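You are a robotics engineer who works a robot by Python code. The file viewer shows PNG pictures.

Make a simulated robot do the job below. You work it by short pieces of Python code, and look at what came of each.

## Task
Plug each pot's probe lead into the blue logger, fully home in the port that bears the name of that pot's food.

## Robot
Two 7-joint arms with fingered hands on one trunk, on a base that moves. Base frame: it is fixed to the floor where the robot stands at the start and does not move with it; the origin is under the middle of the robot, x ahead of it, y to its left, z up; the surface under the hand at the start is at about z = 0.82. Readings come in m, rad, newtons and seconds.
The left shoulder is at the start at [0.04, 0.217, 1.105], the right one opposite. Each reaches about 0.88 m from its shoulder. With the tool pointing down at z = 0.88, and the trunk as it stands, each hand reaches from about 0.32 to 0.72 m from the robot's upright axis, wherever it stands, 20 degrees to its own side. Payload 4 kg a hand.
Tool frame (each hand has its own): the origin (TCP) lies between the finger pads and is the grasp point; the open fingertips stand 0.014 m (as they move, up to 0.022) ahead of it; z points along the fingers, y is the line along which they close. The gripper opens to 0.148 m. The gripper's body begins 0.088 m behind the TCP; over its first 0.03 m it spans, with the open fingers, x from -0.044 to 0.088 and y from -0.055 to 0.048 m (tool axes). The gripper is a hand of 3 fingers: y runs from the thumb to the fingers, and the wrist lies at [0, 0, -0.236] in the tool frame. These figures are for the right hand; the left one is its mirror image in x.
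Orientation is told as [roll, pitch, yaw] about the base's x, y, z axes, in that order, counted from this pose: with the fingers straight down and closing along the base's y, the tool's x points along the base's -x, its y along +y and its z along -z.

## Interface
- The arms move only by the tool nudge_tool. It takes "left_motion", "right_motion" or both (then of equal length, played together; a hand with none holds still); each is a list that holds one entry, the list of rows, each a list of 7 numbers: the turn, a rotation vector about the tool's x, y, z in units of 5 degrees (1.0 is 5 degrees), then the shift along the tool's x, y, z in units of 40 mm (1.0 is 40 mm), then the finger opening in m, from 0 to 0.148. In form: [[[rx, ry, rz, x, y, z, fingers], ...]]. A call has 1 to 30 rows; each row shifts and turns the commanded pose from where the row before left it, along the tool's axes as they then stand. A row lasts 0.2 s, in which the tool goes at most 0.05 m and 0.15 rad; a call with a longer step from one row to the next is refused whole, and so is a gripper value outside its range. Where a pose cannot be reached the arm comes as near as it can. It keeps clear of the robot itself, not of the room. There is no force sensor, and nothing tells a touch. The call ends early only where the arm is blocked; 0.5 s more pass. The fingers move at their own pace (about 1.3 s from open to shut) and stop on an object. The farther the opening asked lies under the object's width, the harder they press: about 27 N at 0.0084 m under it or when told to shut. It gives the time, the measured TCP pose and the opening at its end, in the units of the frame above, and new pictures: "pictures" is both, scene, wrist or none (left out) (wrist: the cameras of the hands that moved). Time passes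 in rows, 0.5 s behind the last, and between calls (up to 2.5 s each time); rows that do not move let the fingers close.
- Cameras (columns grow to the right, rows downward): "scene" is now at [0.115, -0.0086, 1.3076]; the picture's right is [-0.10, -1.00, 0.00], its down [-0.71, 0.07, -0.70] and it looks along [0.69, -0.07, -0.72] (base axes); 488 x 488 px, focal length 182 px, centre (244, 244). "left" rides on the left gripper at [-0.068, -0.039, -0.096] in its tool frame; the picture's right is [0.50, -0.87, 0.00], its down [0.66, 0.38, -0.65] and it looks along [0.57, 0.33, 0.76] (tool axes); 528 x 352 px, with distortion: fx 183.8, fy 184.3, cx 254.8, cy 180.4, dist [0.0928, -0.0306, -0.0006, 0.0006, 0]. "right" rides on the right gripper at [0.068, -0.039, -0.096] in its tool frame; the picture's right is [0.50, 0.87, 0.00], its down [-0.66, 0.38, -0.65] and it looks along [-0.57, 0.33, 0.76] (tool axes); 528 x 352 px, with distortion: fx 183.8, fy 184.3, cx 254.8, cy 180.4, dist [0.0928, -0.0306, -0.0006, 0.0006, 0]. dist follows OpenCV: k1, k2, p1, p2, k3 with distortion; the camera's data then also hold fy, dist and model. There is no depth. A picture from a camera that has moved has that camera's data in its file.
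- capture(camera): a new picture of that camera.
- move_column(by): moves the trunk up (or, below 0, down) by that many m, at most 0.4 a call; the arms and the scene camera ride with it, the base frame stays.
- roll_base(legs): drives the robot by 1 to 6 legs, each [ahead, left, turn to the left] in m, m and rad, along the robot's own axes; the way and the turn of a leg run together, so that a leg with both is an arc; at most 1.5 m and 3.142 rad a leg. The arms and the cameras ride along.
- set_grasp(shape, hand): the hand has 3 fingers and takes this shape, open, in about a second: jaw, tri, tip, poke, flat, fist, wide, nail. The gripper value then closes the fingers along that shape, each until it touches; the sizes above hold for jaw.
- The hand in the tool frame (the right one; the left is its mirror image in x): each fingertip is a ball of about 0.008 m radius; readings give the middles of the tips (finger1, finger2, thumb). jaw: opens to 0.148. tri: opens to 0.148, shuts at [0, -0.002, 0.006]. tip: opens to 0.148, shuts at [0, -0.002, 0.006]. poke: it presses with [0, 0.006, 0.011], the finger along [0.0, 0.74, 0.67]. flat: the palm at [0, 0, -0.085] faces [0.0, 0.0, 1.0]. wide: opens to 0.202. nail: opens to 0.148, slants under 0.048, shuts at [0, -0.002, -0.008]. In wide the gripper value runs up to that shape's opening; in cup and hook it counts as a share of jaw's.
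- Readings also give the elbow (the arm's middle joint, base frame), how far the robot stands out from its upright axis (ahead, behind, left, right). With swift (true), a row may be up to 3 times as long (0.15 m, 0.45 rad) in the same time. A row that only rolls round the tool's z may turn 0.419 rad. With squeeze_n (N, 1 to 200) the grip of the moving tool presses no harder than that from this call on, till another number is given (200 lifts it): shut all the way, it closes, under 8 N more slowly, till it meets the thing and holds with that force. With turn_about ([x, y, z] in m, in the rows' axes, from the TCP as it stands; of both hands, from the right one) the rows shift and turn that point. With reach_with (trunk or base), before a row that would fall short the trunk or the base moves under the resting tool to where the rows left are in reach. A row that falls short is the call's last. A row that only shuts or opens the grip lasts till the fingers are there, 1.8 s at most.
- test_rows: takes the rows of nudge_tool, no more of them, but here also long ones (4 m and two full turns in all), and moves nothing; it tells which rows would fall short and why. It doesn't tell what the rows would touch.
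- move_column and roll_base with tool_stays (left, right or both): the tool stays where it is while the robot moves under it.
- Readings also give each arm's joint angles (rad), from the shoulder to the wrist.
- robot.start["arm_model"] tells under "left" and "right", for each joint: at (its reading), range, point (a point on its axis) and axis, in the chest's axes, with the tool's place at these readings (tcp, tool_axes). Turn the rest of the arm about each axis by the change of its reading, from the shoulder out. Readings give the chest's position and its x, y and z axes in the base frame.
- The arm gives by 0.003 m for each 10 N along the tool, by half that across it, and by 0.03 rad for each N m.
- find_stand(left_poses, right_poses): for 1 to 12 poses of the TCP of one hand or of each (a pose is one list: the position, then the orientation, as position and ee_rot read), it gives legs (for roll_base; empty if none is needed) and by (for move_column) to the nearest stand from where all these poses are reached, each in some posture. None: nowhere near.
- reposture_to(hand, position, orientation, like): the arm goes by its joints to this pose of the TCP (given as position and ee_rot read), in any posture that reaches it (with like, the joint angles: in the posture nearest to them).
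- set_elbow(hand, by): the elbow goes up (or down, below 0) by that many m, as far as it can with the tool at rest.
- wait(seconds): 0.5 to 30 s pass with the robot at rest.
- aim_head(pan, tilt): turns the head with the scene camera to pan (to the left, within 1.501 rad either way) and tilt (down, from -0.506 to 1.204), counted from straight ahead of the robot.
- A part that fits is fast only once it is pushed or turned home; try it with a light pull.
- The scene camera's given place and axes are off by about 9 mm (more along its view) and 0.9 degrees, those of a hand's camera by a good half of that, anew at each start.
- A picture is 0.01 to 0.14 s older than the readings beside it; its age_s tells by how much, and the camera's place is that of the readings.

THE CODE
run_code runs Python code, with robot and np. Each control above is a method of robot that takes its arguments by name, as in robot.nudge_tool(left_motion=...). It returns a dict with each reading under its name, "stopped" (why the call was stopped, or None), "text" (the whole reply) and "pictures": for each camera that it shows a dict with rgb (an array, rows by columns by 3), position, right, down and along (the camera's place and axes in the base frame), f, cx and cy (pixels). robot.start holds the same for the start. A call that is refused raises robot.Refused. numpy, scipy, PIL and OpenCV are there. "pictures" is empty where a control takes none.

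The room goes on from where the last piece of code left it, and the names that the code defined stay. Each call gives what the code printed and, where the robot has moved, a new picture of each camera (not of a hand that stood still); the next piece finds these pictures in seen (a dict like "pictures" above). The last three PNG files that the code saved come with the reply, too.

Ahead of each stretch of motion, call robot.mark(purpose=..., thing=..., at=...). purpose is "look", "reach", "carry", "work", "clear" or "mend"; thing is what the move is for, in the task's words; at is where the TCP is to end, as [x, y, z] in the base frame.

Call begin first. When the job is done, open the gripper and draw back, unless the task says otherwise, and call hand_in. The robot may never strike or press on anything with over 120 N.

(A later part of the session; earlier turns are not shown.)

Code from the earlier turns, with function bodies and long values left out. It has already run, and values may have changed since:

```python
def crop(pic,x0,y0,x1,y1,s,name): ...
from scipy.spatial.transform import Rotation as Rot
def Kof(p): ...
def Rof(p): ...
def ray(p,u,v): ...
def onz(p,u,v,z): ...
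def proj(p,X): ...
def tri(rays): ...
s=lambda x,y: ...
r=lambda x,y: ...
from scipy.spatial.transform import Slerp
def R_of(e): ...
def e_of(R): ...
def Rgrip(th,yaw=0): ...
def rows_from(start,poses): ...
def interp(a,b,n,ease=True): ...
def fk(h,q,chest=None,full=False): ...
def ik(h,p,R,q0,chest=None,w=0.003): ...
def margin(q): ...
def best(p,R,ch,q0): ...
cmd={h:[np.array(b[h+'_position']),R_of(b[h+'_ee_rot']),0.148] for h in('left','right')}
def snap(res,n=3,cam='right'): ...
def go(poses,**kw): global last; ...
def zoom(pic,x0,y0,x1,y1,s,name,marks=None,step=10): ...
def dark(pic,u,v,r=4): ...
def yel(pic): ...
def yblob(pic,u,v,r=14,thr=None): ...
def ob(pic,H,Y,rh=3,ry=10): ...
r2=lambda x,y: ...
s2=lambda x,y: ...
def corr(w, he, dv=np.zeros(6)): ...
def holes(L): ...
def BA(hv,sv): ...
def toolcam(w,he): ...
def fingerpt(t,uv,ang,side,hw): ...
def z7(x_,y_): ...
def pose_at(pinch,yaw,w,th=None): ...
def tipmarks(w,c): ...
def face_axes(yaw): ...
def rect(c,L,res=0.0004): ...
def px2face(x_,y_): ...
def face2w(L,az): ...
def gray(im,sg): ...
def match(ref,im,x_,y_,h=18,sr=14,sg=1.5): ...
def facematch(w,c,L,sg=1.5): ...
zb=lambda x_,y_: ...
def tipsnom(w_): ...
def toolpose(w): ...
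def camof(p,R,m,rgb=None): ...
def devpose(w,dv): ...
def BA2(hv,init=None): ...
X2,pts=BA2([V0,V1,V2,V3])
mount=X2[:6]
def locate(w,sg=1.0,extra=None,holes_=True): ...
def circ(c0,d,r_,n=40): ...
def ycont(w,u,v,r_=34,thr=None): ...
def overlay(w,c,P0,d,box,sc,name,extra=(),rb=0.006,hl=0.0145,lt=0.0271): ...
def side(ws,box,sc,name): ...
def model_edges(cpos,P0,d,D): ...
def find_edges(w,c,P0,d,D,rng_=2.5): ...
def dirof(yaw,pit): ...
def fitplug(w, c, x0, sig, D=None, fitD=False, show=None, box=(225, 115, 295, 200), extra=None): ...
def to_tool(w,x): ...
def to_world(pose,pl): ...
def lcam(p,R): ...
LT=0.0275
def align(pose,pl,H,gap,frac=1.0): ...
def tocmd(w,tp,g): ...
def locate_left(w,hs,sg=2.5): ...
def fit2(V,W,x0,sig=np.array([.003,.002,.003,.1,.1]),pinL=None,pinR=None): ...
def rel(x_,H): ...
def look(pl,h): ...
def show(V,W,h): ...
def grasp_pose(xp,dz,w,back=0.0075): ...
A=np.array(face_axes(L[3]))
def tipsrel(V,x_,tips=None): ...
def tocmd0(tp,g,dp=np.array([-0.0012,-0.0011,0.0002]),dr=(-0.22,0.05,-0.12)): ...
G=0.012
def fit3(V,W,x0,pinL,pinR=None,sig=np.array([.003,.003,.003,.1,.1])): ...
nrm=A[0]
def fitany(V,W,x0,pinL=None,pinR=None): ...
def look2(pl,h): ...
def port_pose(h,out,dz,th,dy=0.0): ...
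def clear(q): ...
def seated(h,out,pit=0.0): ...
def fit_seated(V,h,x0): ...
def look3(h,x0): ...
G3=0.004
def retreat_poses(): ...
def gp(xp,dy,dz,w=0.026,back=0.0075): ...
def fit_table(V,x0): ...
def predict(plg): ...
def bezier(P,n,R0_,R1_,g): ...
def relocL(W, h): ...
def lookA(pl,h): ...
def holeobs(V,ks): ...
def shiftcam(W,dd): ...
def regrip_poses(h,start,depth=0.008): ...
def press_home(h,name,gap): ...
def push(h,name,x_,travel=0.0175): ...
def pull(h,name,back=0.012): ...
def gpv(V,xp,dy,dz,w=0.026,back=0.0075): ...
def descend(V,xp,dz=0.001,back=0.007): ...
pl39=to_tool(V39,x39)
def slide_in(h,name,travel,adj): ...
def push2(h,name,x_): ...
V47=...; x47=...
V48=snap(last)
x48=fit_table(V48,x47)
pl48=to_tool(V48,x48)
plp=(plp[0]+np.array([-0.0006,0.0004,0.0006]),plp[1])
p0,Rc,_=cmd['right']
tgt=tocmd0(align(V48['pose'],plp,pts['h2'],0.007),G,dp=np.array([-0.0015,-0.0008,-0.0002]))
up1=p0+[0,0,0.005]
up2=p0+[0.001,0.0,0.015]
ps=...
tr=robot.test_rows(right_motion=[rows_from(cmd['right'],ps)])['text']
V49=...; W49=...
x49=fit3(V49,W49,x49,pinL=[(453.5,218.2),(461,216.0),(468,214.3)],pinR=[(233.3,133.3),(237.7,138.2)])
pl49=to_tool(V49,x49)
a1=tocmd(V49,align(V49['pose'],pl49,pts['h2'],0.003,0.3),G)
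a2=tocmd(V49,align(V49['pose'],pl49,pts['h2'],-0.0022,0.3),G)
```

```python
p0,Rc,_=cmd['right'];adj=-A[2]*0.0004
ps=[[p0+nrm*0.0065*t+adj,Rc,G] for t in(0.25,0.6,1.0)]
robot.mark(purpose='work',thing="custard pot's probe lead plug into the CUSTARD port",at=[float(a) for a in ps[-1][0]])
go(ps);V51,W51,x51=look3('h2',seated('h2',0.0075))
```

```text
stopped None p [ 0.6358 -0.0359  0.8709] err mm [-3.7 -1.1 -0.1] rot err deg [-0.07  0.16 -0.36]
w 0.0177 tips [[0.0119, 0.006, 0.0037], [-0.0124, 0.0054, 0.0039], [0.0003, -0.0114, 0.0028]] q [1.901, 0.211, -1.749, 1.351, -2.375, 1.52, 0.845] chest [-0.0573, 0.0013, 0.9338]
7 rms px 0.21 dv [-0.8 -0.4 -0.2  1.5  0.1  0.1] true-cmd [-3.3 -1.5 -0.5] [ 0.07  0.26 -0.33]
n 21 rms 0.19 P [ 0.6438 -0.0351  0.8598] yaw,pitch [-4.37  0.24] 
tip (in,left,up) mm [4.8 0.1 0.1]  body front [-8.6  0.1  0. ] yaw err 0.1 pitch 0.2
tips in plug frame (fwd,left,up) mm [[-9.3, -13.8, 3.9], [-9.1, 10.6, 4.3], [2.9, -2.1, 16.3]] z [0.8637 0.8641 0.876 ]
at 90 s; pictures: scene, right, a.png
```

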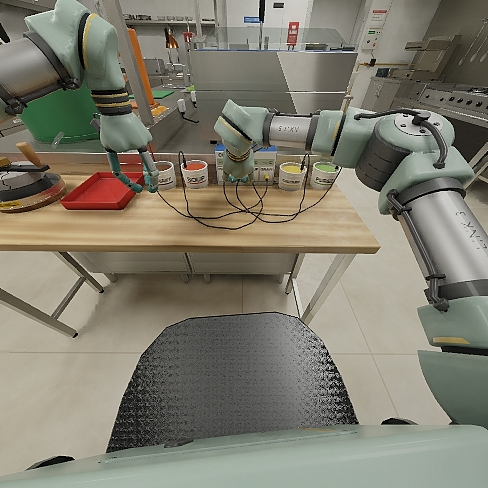

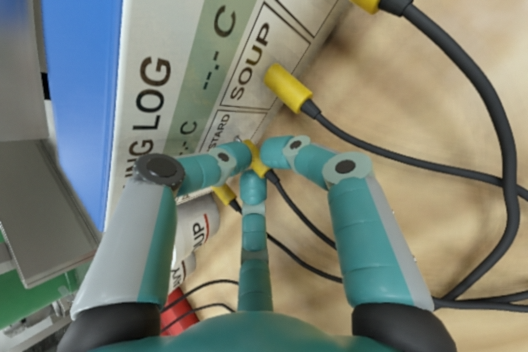

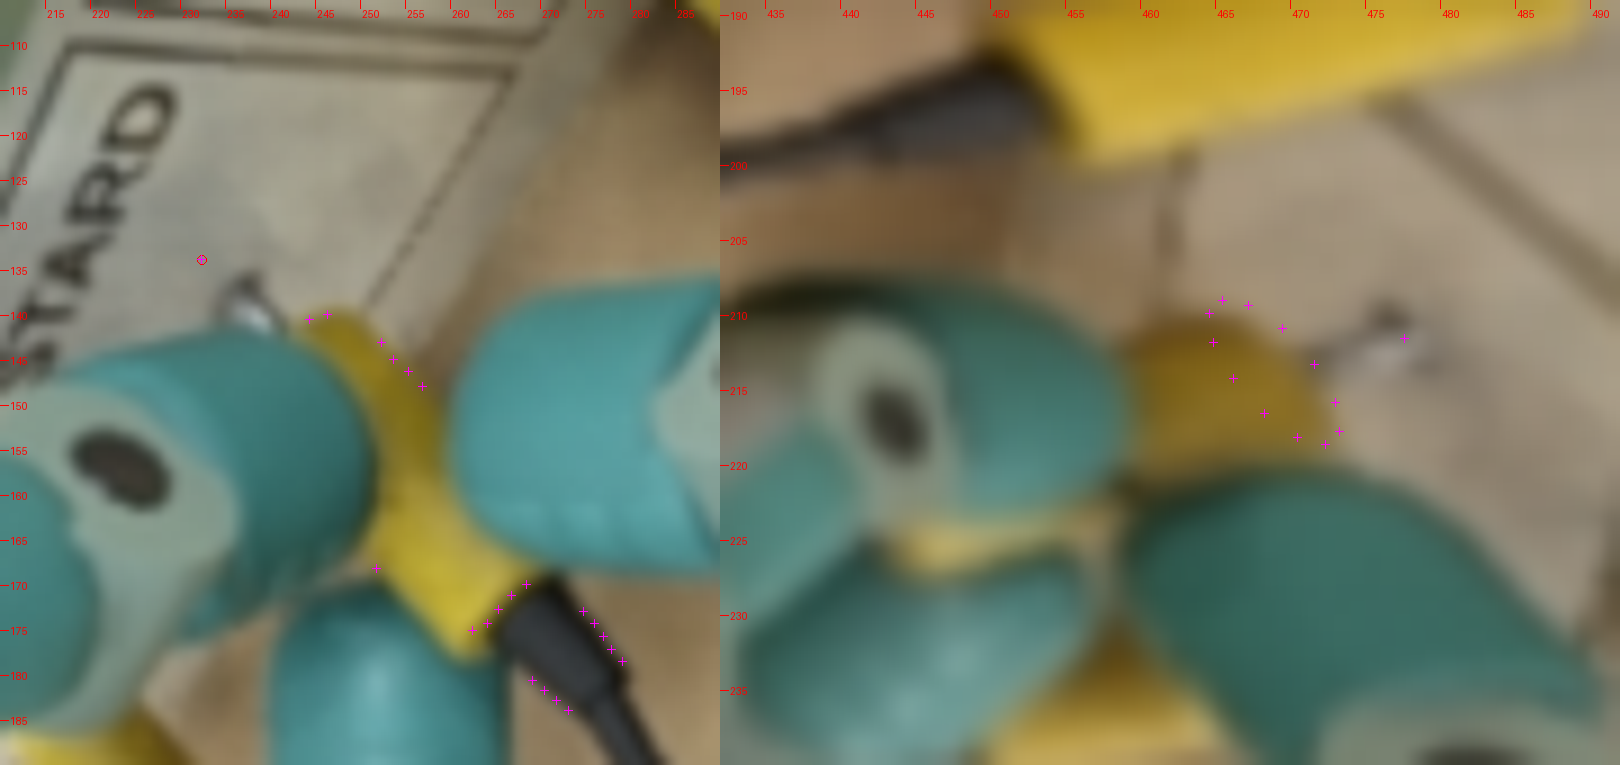

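```python
hh='h2'
tgt=tocmd0(port_pose('h2',LT-0.0048+0.0092,-0.0048,52,dy=-0.001),0.024,dp=np.array([-0.0014,-0.001,0.0]))
p0,Rc,_=cmd['right'];sl=Slerp([0,1],Rot.from_matrix([Rc,tgt[1]]))
q1=[p0-nrm*0.002,Rc,0.021];q2=[p0-nrm*0.004+[0,0,-0.0015],sl(0.3).as_matrix(),0.024]
ps=[q1,q2]+interp(q2,tgt,2,False)
for q in[cmd['right']]+ps: print(clear(q))
robot.mark(purpose='work',thing="custard pot's probe lead plug: firmer hold to press it home",at=[float(a) for a in ps[-1][0]])
go(ps)
V52,W52,x52=look3('h2',seated('h2',0.0086,0.08))
```

```text
[[-29.0, -13.1, 2.2], [-29.5, 11.1, 2.3], [-13.7, -0.7, 16.3]]
[[-32.6, -17.0, 0.6], [-33.3, 15.0, 0.8], [-12.4, -0.7, 19.3]]
[[-34.6, -18.3, -1.5], [-35.2, 16.3, -1.4], [-13.8, -0.8, 19.8]]
[[-33.9, -18.2, -4.1], [-34.2, 16.4, -4.0], [-14.2, -0.8, 18.5]]
[[-33.2, -18.2, -6.6], [-33.3, 16.5, -6.5], [-14.8, -0.9, 17.1]]
stopped None p [ 0.6346 -0.0365  0.8653] err mm [-1.2 -2.1  0.7] rot err deg [-0.28  0.03 -0.15]
w 0.024 tips [[0.0184, 0.0096, 0.0055], [-0.0175, 0.0102, 0.0058], [0.0001, -0.0201, 0.0063]] q [1.894, 0.232, -1.813, 1.527, -2.618, 1.518, 1.082] chest [-0.0567, 0.0012, 0.9338]
7 rms px 0.18 dv [-0.7 -0.4 -0.5  0.9  0.1  0. ] true-cmd [-1.2 -1.7 -0.3] [-0.25 -0.02 -0.11]
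n 39 rms 0.18 P [ 0.6436 -0.0344  0.8573] yaw,pitch [-6.03  6.42] 
tip (in,left,up) mm [ 4.4 -0.   0.5]  body front [-8.9  0.3 -1. ] yaw err -1.6 pitch 6.4
tips in plug frame (fwd,left,up) mm [[-10.2, -21.1, -2.8], [-11.4, 14.8, -3.3], [10.6, -2.3, 18.0]] z [0.8534 0.8527 0.8763]
at 91 s; pictures: scene, right, a.png
```

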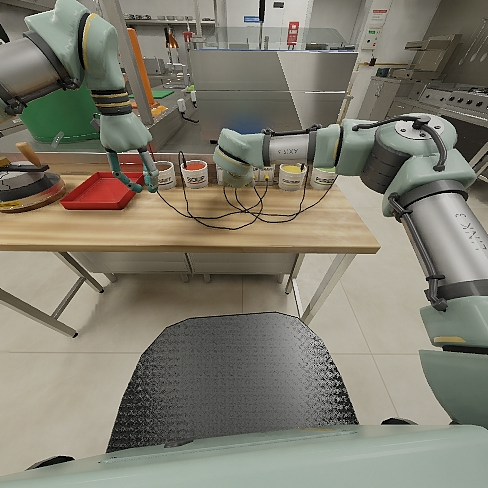

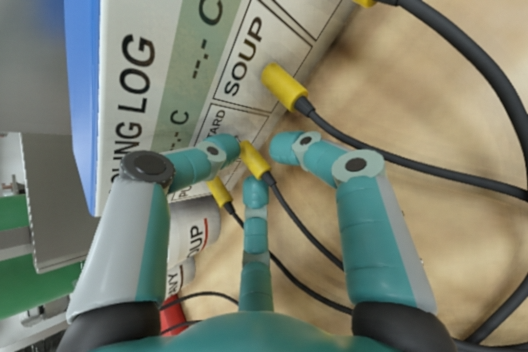

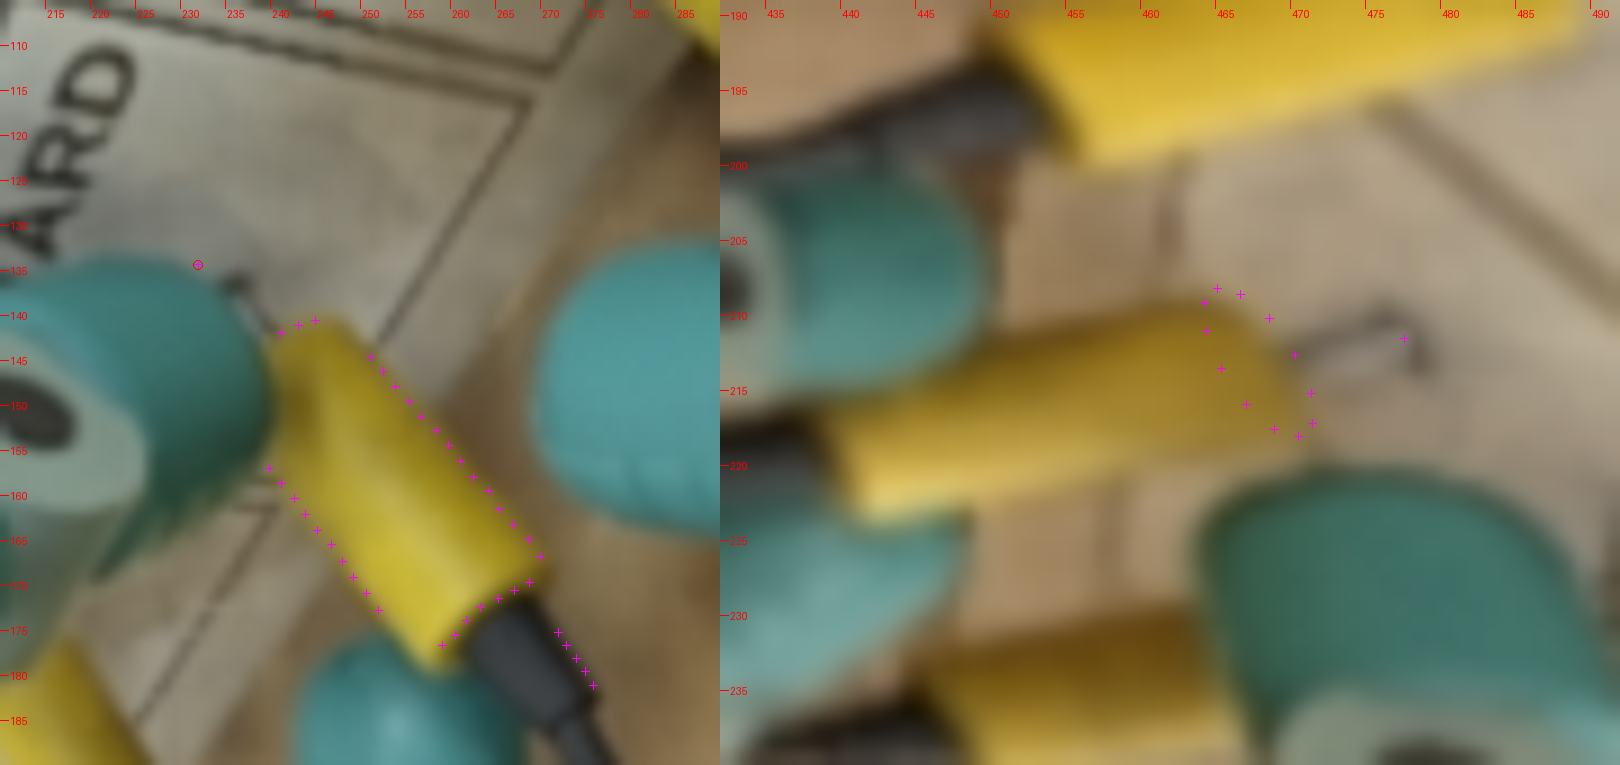

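```python
p0,Rc,_=cmd['right'];p1=p0-A[2]*0.0012+A[1]*0.0008-nrm*0.0007
robot.mark(purpose='work',thing="custard pot's probe lead plug: firmer hold to press it home",at=[float(a) for a in p1])
go([[p1,Rc,0.024],[p1,Rc,G3]],squeeze_n=22)
V53,W53,x53=look3('h2',seated('h2',0.0089,0.08))
```

```text
stopped None p [ 0.6341 -0.035   0.8643] err mm [-1.1 -1.4  0.9] rot err deg [-0.42 -0.3  -0.1 ]
w 0.0116 tips [[0.0106, 0.006, 0.0043], [-0.0114, 0.0053, 0.0051], [-0.0001, -0.011, 0.0047]] q [1.892, 0.23, -1.815, 1.525, -2.621, 1.52, 1.086] chest [-0.0569, 0.0012, 0.9339]
9 rms px 0.21 dv [-0.1 -0.3  0.5  0.8  0.3  0. ] true-cmd [-0.4 -1.7  0.9] [-0.37 -0.24 -0.14]
n 18 rms 0.27 P [ 0.6431 -0.0344  0.8582] yaw,pitch [-5.82  4.22] 
tip (in,left,up) mm [4.  0.  0.4]  body front [-9.3  0.3 -0.6] yaw err -1.3 pitch 4.2
tips in plug frame (fwd,left,up) mm [[-8.3, -12.3, -0.6], [-7.7, 9.7, -0.7], [3.1, -1.3, 11.7]] z [0.8569 0.857  0.8701]
at 93 s; pictures: scene, right, a.png
```

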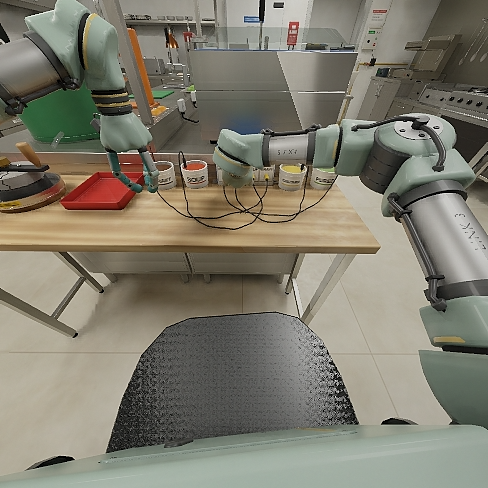

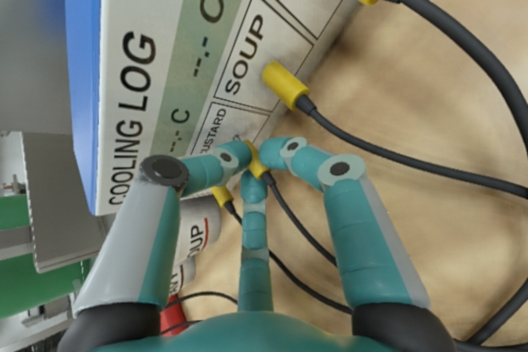

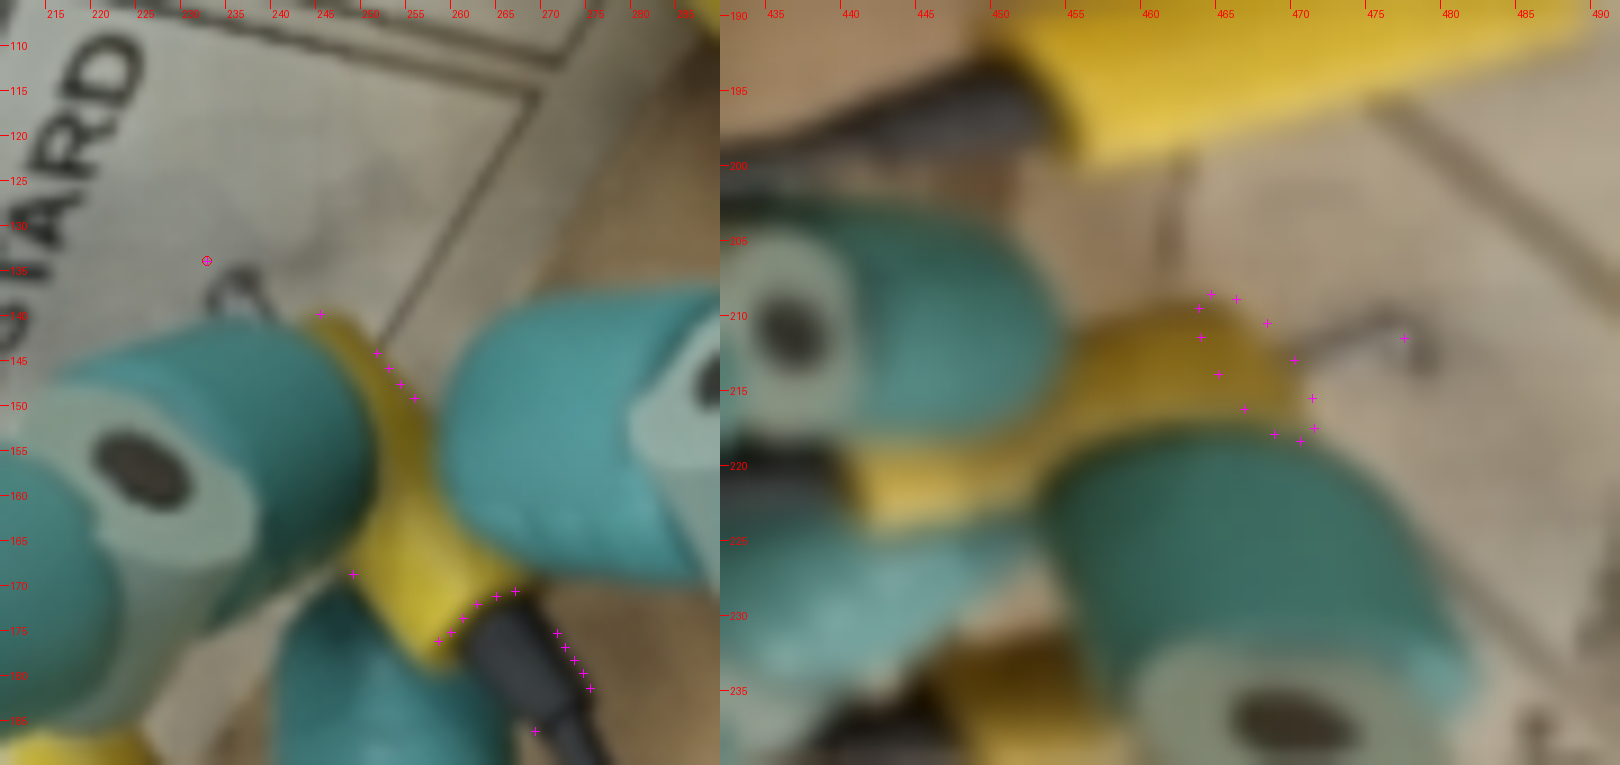

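```python
V54,W54,x54=push2('h2',"custard pot's probe lead plug",x53)
```

```text
gap 0.009319874137234967 move [21.5181 -1.4729  2.3978]
stopped None p [ 0.6474 -0.0357  0.8681] err mm [-9.1  1.   2.3] rot err deg [-0.42  0.1   0.25]
w 0.013 tips [[0.0101, 0.0077, 0.0056], [-0.0115, 0.0082, 0.0051], [0.0004, -0.0081, 0.0035]] q [1.876, 0.22, -1.782, 1.412, -2.524, 1.468, 0.969] chest [-0.0598, 0.0001, 0.9341]
8 rms px 0.24 dv [-2.9 -0.3  0.4  1.4 -0.1  0.2] true-cmd [-8.6  0.1  1.7] [-0.29  0.1   0.28]
n 18 rms 0.33 P [ 0.6535 -0.0352  0.8592] yaw,pitch [-6.86  2.98] 
tip (in,left,up) mm [14.4 -0.4  0.8]  body front [1.  0.1 0.1] yaw err -2.4 pitch 3.0
tips in plug frame (fwd,left,up) mm [[-5.6, -12.2, -0.9], [-7.6, 9.3, -0.9], [3.2, -1.9, 12.0]] z [0.858  0.8579 0.8713]
at 95 s; pictures: scene, right, a.png
```

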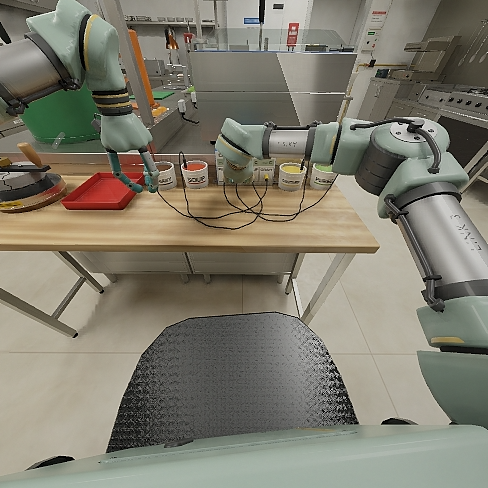

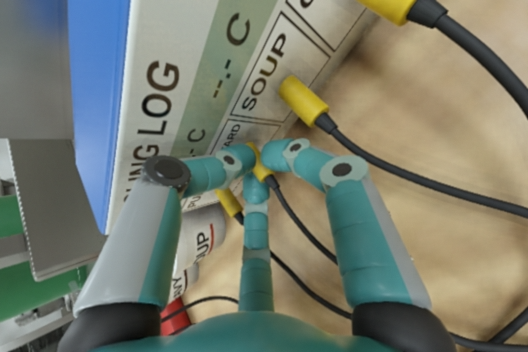

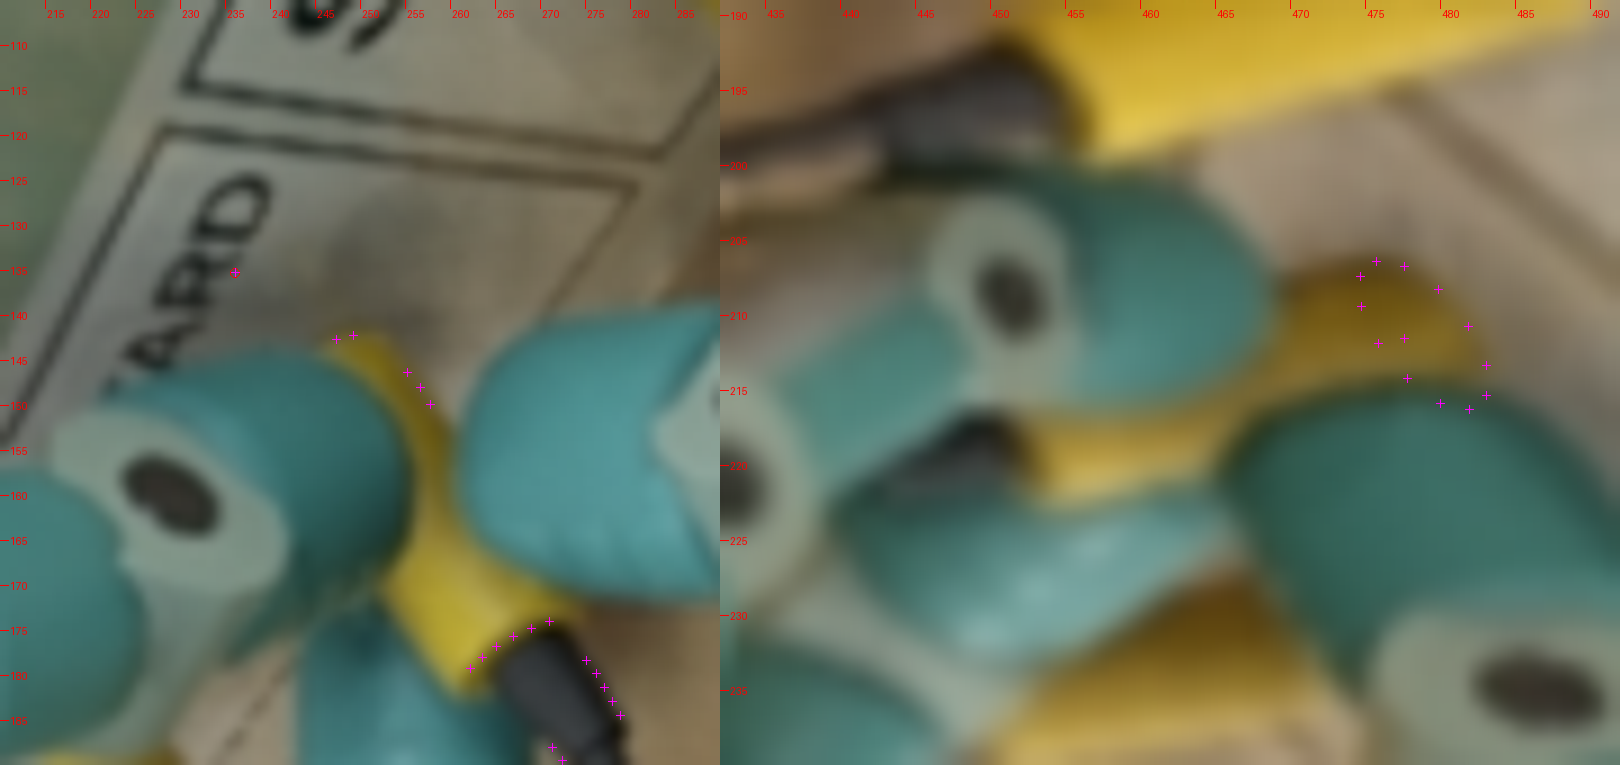

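```python
V55,W55,x55=pull('h2',"custard pot's probe lead plug",0.0125)
```

```text
stopped None p [ 0.6454 -0.0357  0.8669] err mm [ 1.3 -1.   1.1] rot err deg [-0.34 -0.59  0.14]
w 0.0123 tips [[0.0113, 0.0059, 0.005], [-0.0122, 0.0061, 0.0053], [-0.0007, -0.0101, 0.0038]] q [1.883, 0.227, -1.787, 1.449, -2.546, 1.482, 0.997] chest [-0.0551, 0.0002, 0.934]
7 rms px 0.19 dv [ 0.7 -0.6 -0.1  1.7  0.3  0.1] true-cmd [ 1.4 -1.6  0.8] [-0.32 -0.53  0.16]
n 17 rms 0.25 P [ 0.6533 -0.0351  0.8591] yaw,pitch [-7.04  3.32] 
tip (in,left,up) mm [14.3 -0.5  0.9]  body front [0.9 0.1 0.1] yaw err -2.6 pitch 3.3
tips in plug frame (fwd,left,up) mm [[-6.9, -13.5, 0.2], [-8.3, 10.0, -0.1], [2.5, -0.9, 12.6]] z [0.8589 0.8585 0.8719]
at 96 s; pictures: scene, a.png
```

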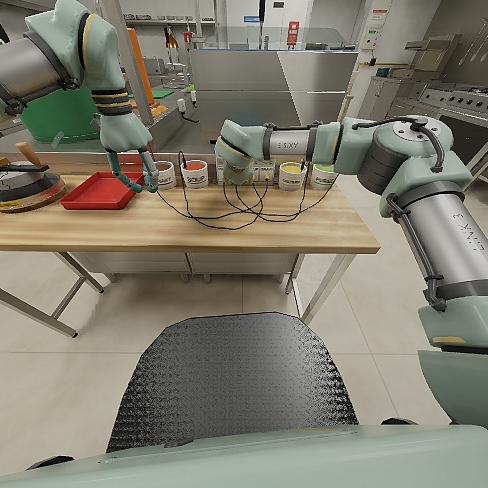

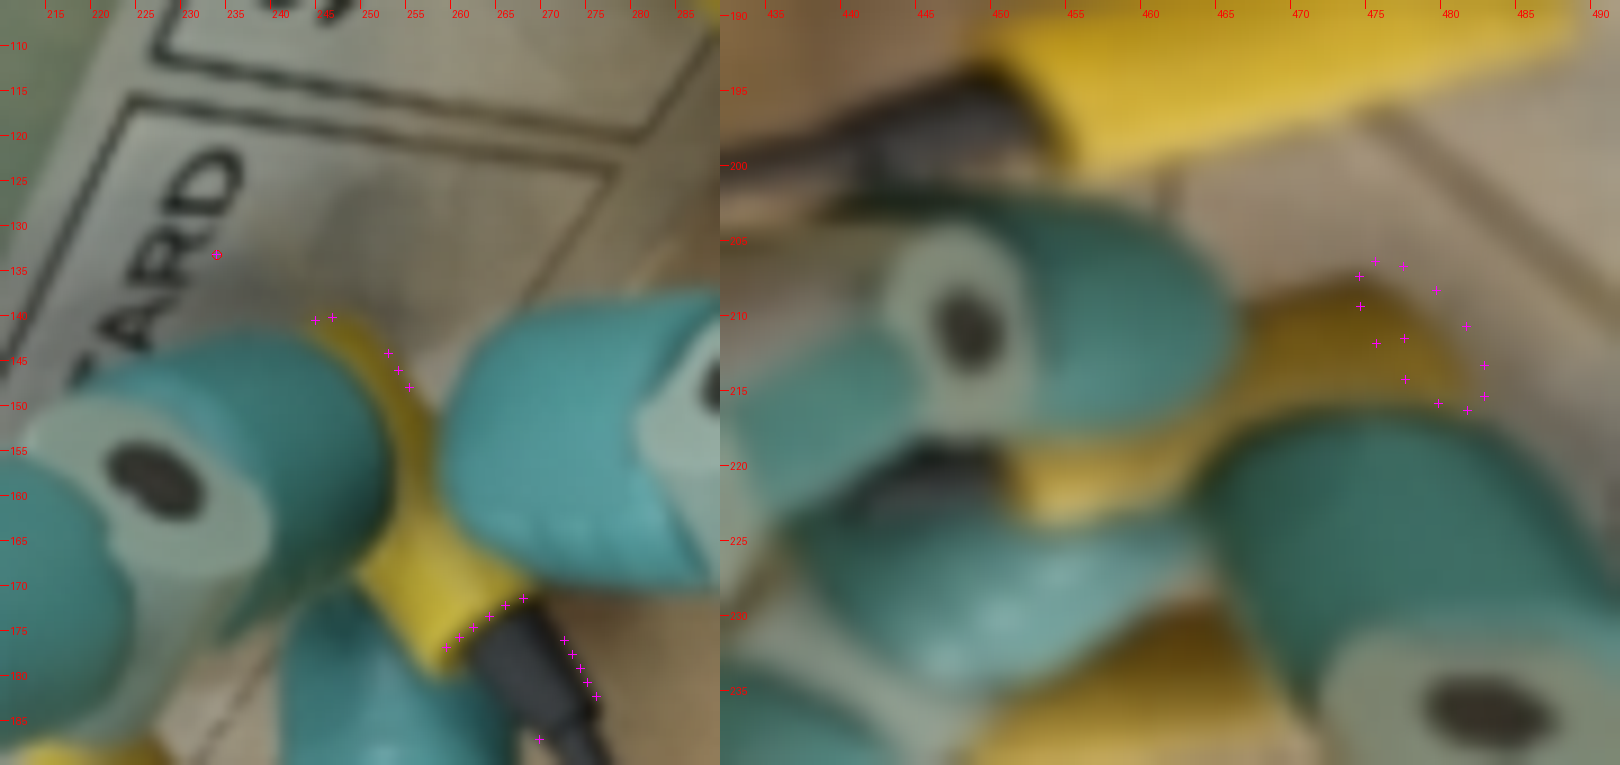

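```python
ps=retreat_poses()
robot.mark(purpose='clear',thing="custard pot's probe lead plug",at=[float(a) for a in ps[-1][0]])
go(ps)
V56,W56,x56=look3('h2',seated('h2',0.0))
zoom(W56,400,165,510,275,9,'b.png')
st_=cmd['right'];end=np.array([0.49,-0.17,0.99])
ps2=bezier([st_[0],st_[0]+[-0.04,0,0.04],end+[0.02,0.05,-0.01],end],10,st_[1],Rgrip(40,-4.5),0.026)
for i,q in enumerate(ps2): q[2]=0.026+0.10*max(0,i-2)/7
lend=[cmd['left'][0]+[-0.05,0.03,0.09],cmd['left'][1],0.126]
lps=interp(cmd['left'],lend,10)
for i,q in enumerate(lps): q[2]=0.02+0.106*max(0,i-2)/7
lrows=rows_from(cmd['left'],lps)
tr=robot.test_rows(left_motion=[lrows],right_motion=[rows_from(cmd['right'],ps2)])['text'];print(tr)
```

```text
stopped None p [ 0.6248 -0.0343  0.8777] err mm [-2.4 -0.9 -0.1] rot err deg [-0.32 -0.14  0.14]
w 0.0251 tips [[0.0186, 0.0114, 0.0054], [-0.0187, 0.0101, 0.0059], [0.0004, -0.02, 0.0059]] q [1.92, 0.243, -1.785, 1.525, -2.541, 1.531, 1.018] chest [-0.0553, 0.0014, 0.9338]
7 rms px 0.16 dv [-0.4 -0.6 -0.7  1.   0.2  0. ] true-cmd [-1.8 -1.6 -0.8] [-0.29 -0.13  0.13]
n 47 rms 0.14 P [ 0.6528 -0.0356  0.8594] yaw,pitch [-4.65  1.9 ] 
tip (in,left,up) mm [13.8  0.2  0.5]  body front [0.5 0.2 0. ] yaw err -0.2 pitch 1.9
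tips in plug frame (fwd,left,up) mm [[-30.1, -20.4, 6.5], [-29.7, 16.9, 7.1], [-9.0, -1.7, 29.3]] z [0.8649 0.8655 0.8884]
every row is in reach
left fingertips at the last pose, as now bent (base frame): [[0.441, 0.25, 1.005], [0.439, 0.219, 1.005], [0.467, 0.233, 1.005]]
right fingertips at the last pose, as now bent (base frame): [[0.482, -0.188, 0.979], [0.486, -0.152, 0.979], [0.507, -0.172, 0.998]]
at 97 s; pictures: scene, right, a.png, b.png
```

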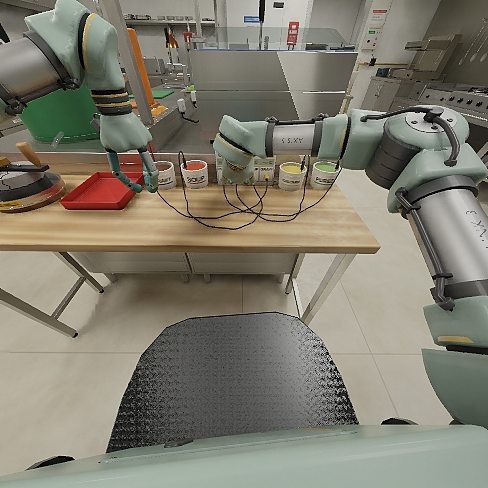

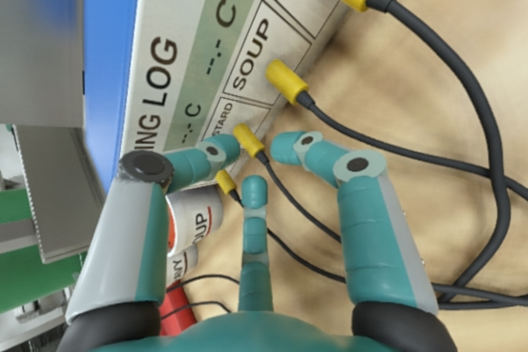

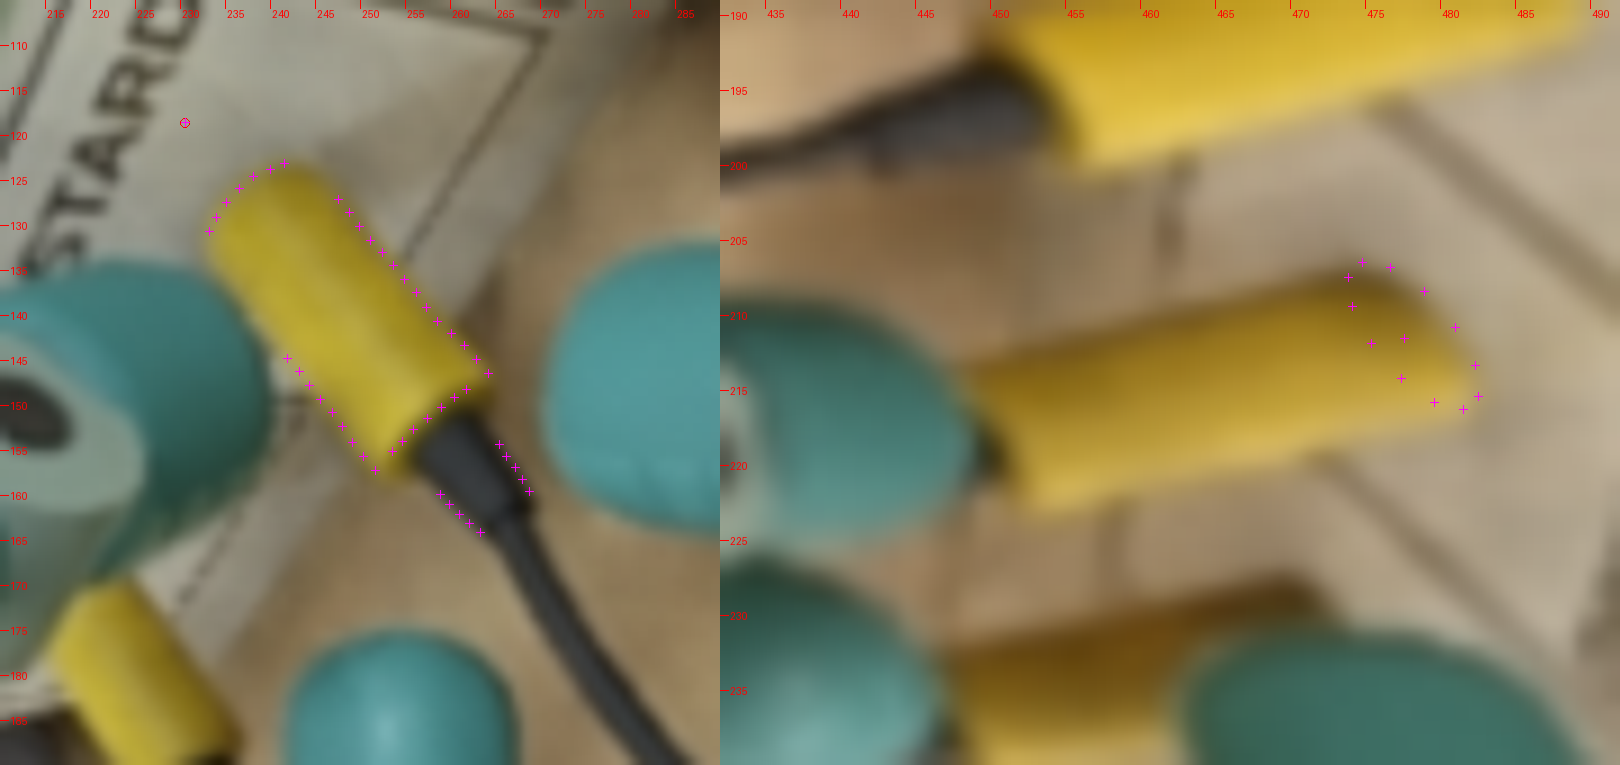

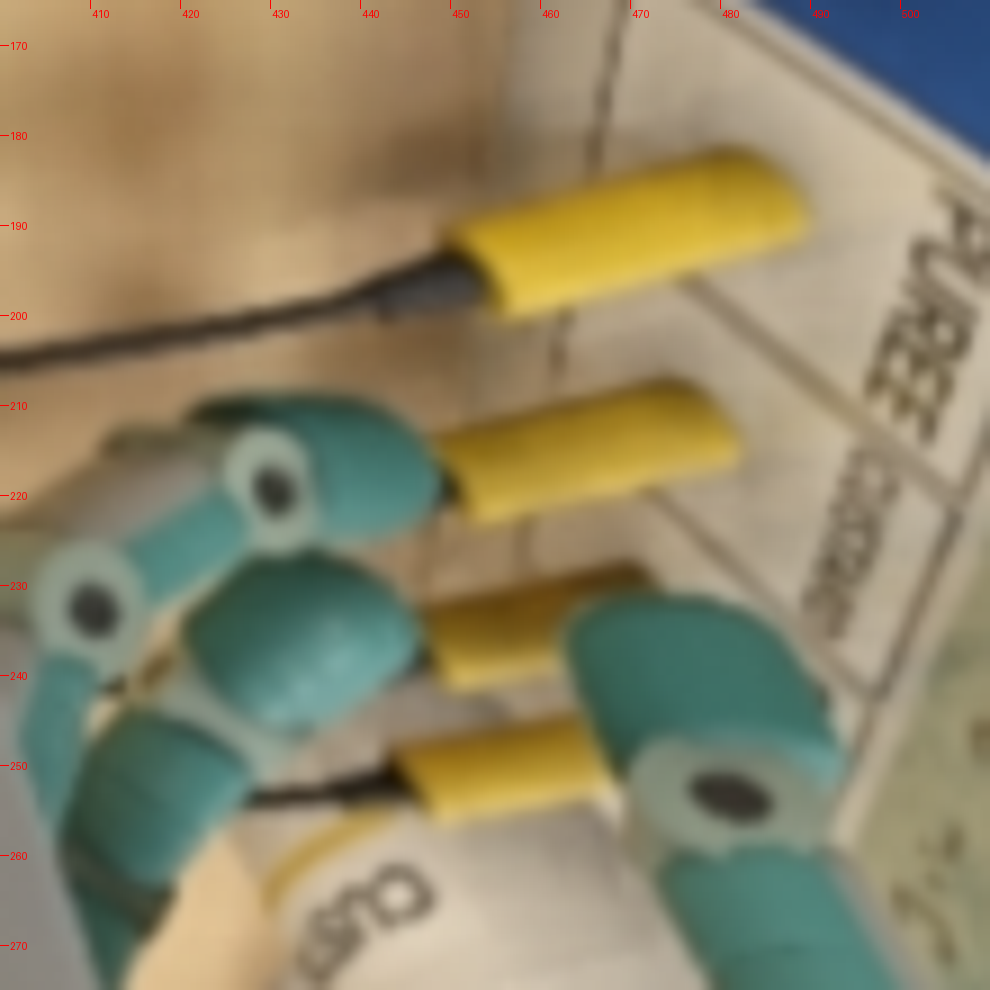

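```python
robot.mark(purpose='clear',thing="all four probe leads",at=[0.49,-0.17,0.99])
go(ps2,left_motion=[lrows]); cmd['left']=lend
print(last['text'][:1500])
Sx=robot.capture(camera='scene')['pictures']['scene']; zoom(Sx,140,140,340,250,6.5,'a.png')
```

```text
stopped None p [ 0.4879 -0.1705  0.9891] err mm [-2.1 -0.5 -0.9] rot err deg [-0.22  0.14 -0.13]
w 0.1204 tips [[0.0614, 0.0344, 0.0064], [-0.0617, 0.0348, 0.0065], [0.0, -0.0712, 0.0065]] q [2.26, 0.641, -1.705, 1.895, -2.204, 1.803, 0.759] chest [-0.0565, -0.0003, 0.9333]
clock: 99.6
left_position: [0.4485, 0.2341, 1.0115]
left_ee_rot: [0.002, -0.004, 1.499]
left_grip_width: 0.1166
left_shape: jaw
left_fingertips: [[-0.061, 0.0352, 0.006], [0.061, 0.0349, 0.0067], [0.0002, -0.071, 0.0051]]
left_joint angles: [2.271, 0.545, -1.78, 1.229, -2.032, 2.482, -0.332]
left_elbow: [0.2335, 0.382, 1.1401]
right_position: [0.4879, -0.1705, 0.9891]
right_ee_rot: [-0.696, 0.004, 1.49]
right_grip_width: 0.1204
right_shape: jaw
right_fingertips: [[0.0614, 0.0344, 0.0064], [-0.0617, 0.0348, 0.0065], [0.0, -0.0712, 0.0065]]
right_joint angles: [2.26, 0.641, -1.705, 1.895, -2.204, 1.803, 0.759]
right_elbow: [0.2217, -0.4123, 1.1282]
left joints allow a turn about the tool's z of: [2.618, -3.491]
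right joints allow a turn about the tool's z of: [2.618, -3.84]
trunk travel left (down, up): [-0.105, 0.401]
robot x, y, heading: [-0.0605, 0.0001, 0.006]
stands out: [0.619, 0.276, 0.455, 0.477]
chest position: [-0.0565, -0.0003, 0.9333]
chest axes: [[1.0, 0.0, -0.0044], [0.0, 1.0, -0.0001], [0.0044, 0.0001, 1.0]]
head pan, tilt: [-0.098, 0.796]
at 100 s; pictures: scene, right, left, a.png
```

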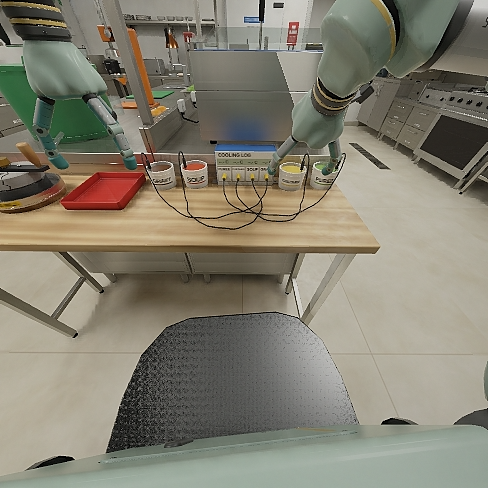

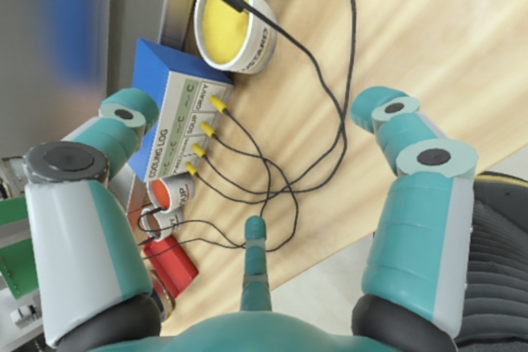

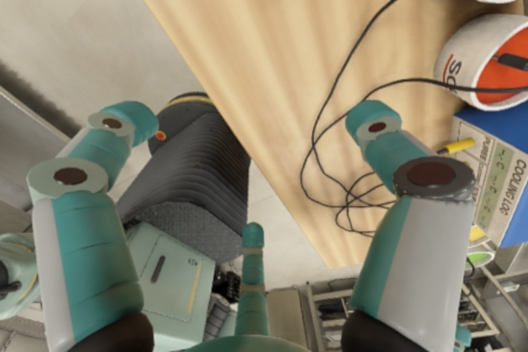

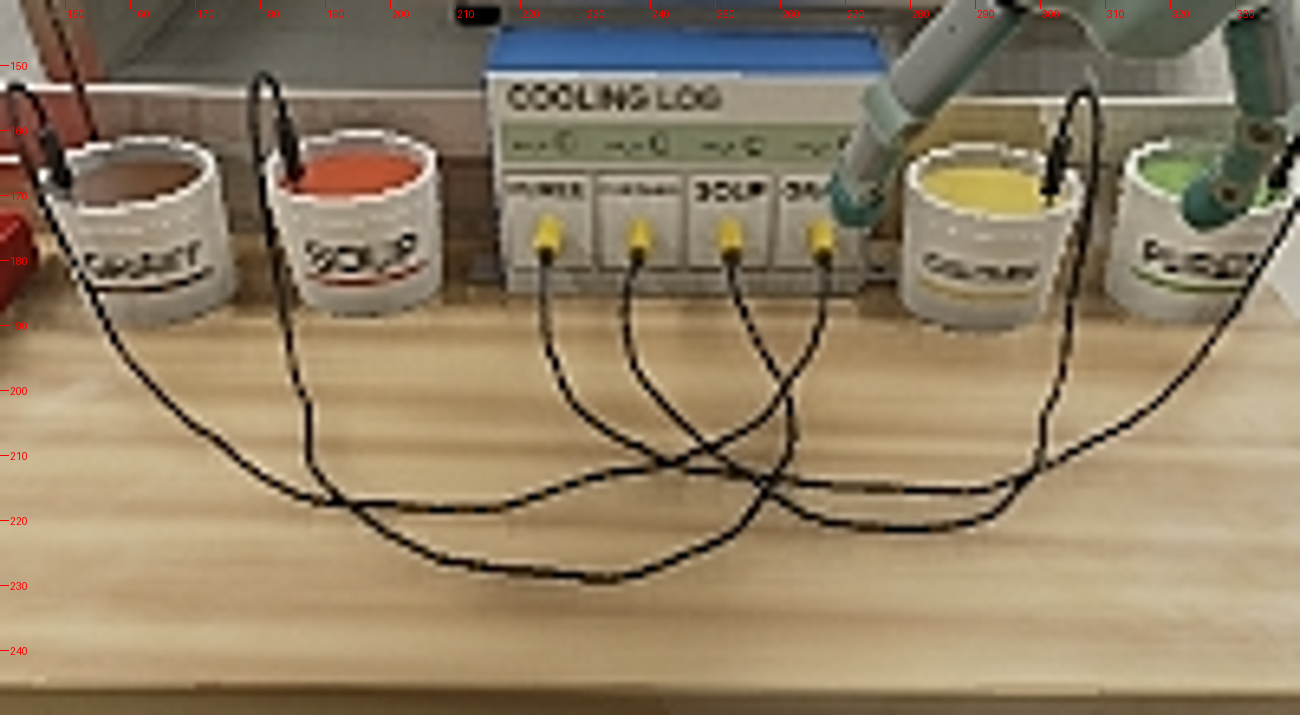

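```python
Rx=robot.capture(camera='right')['pictures']['right']
zoom(Rx,130,40,380,280,5,'a.png')
Lx=robot.capture(camera='left')['pictures']['left']
zoom(Lx,280,0,528,280,4.5,'b.png')
```

```text
at 100 s; pictures: a.png, b.png
```

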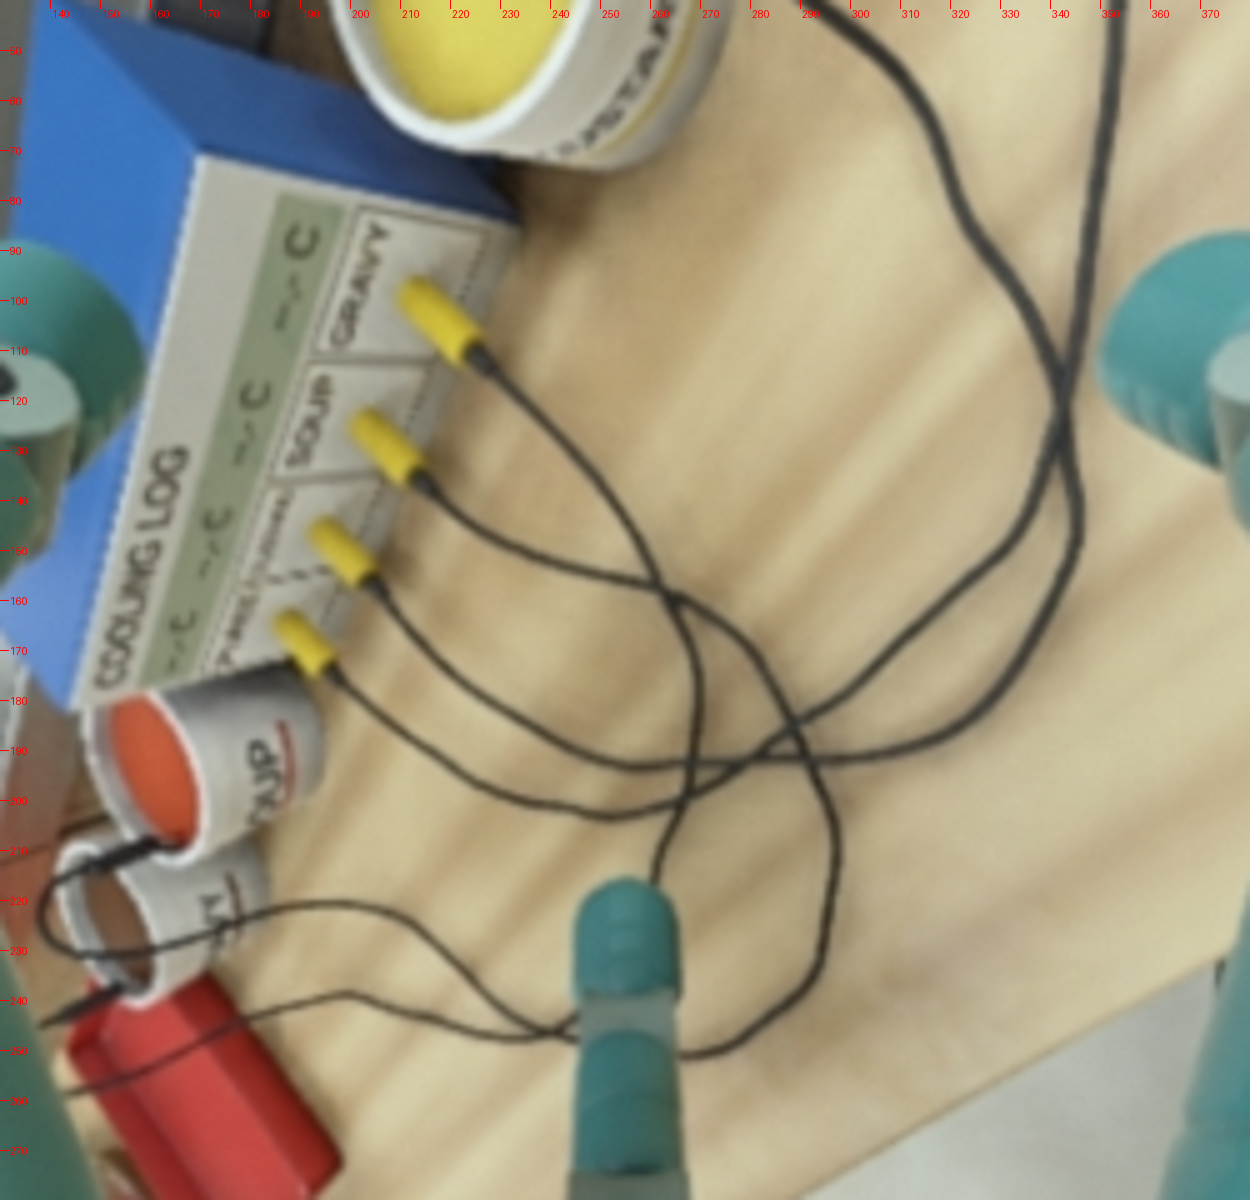

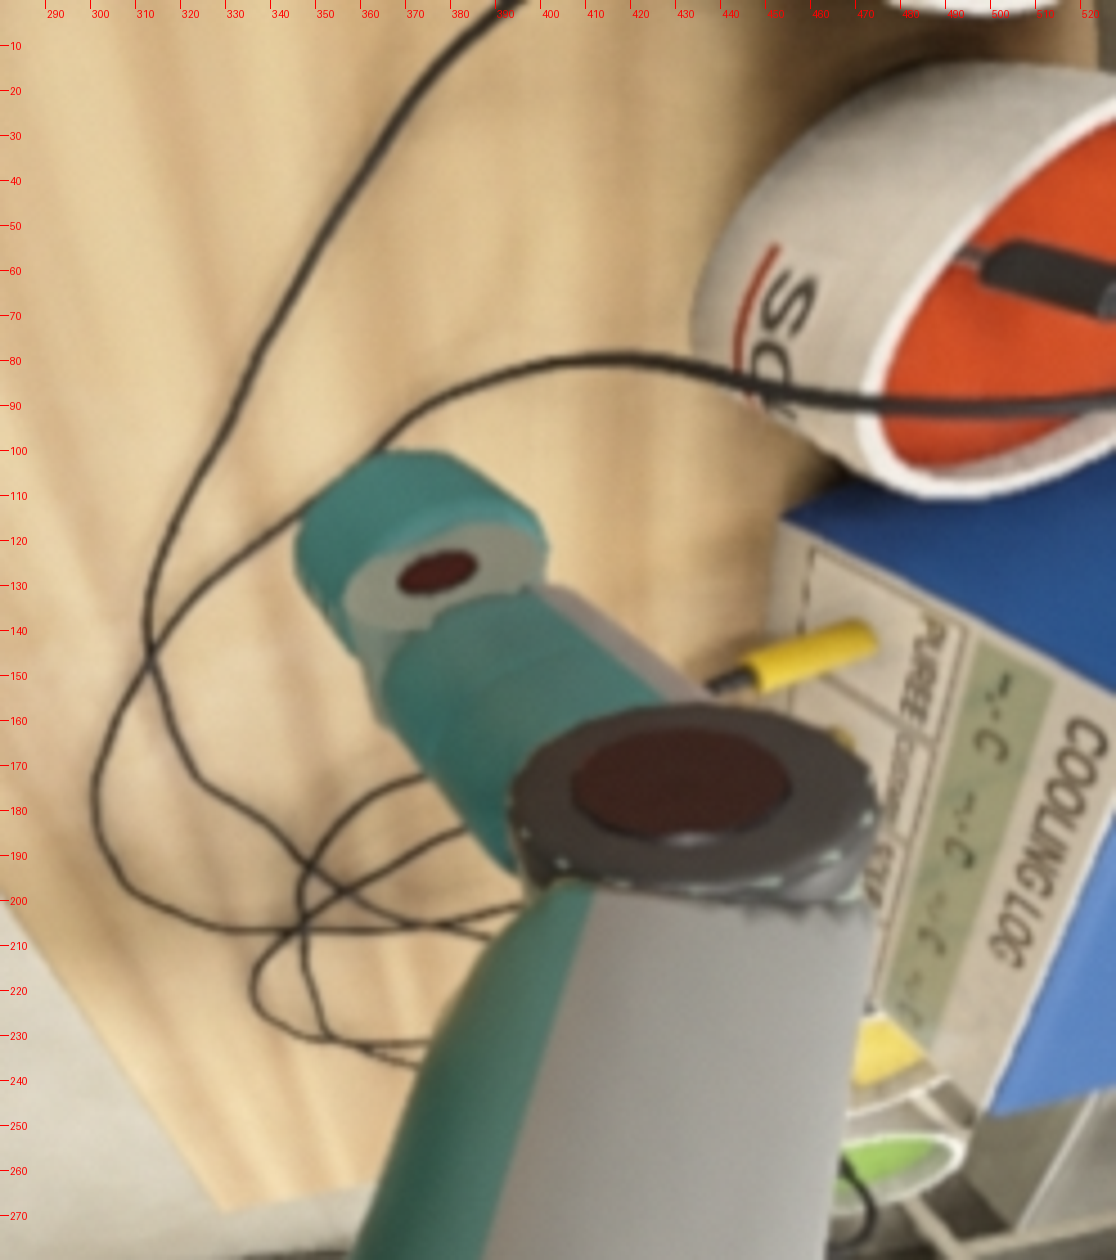

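Request:
hand_in()

```text
Handed in.
```

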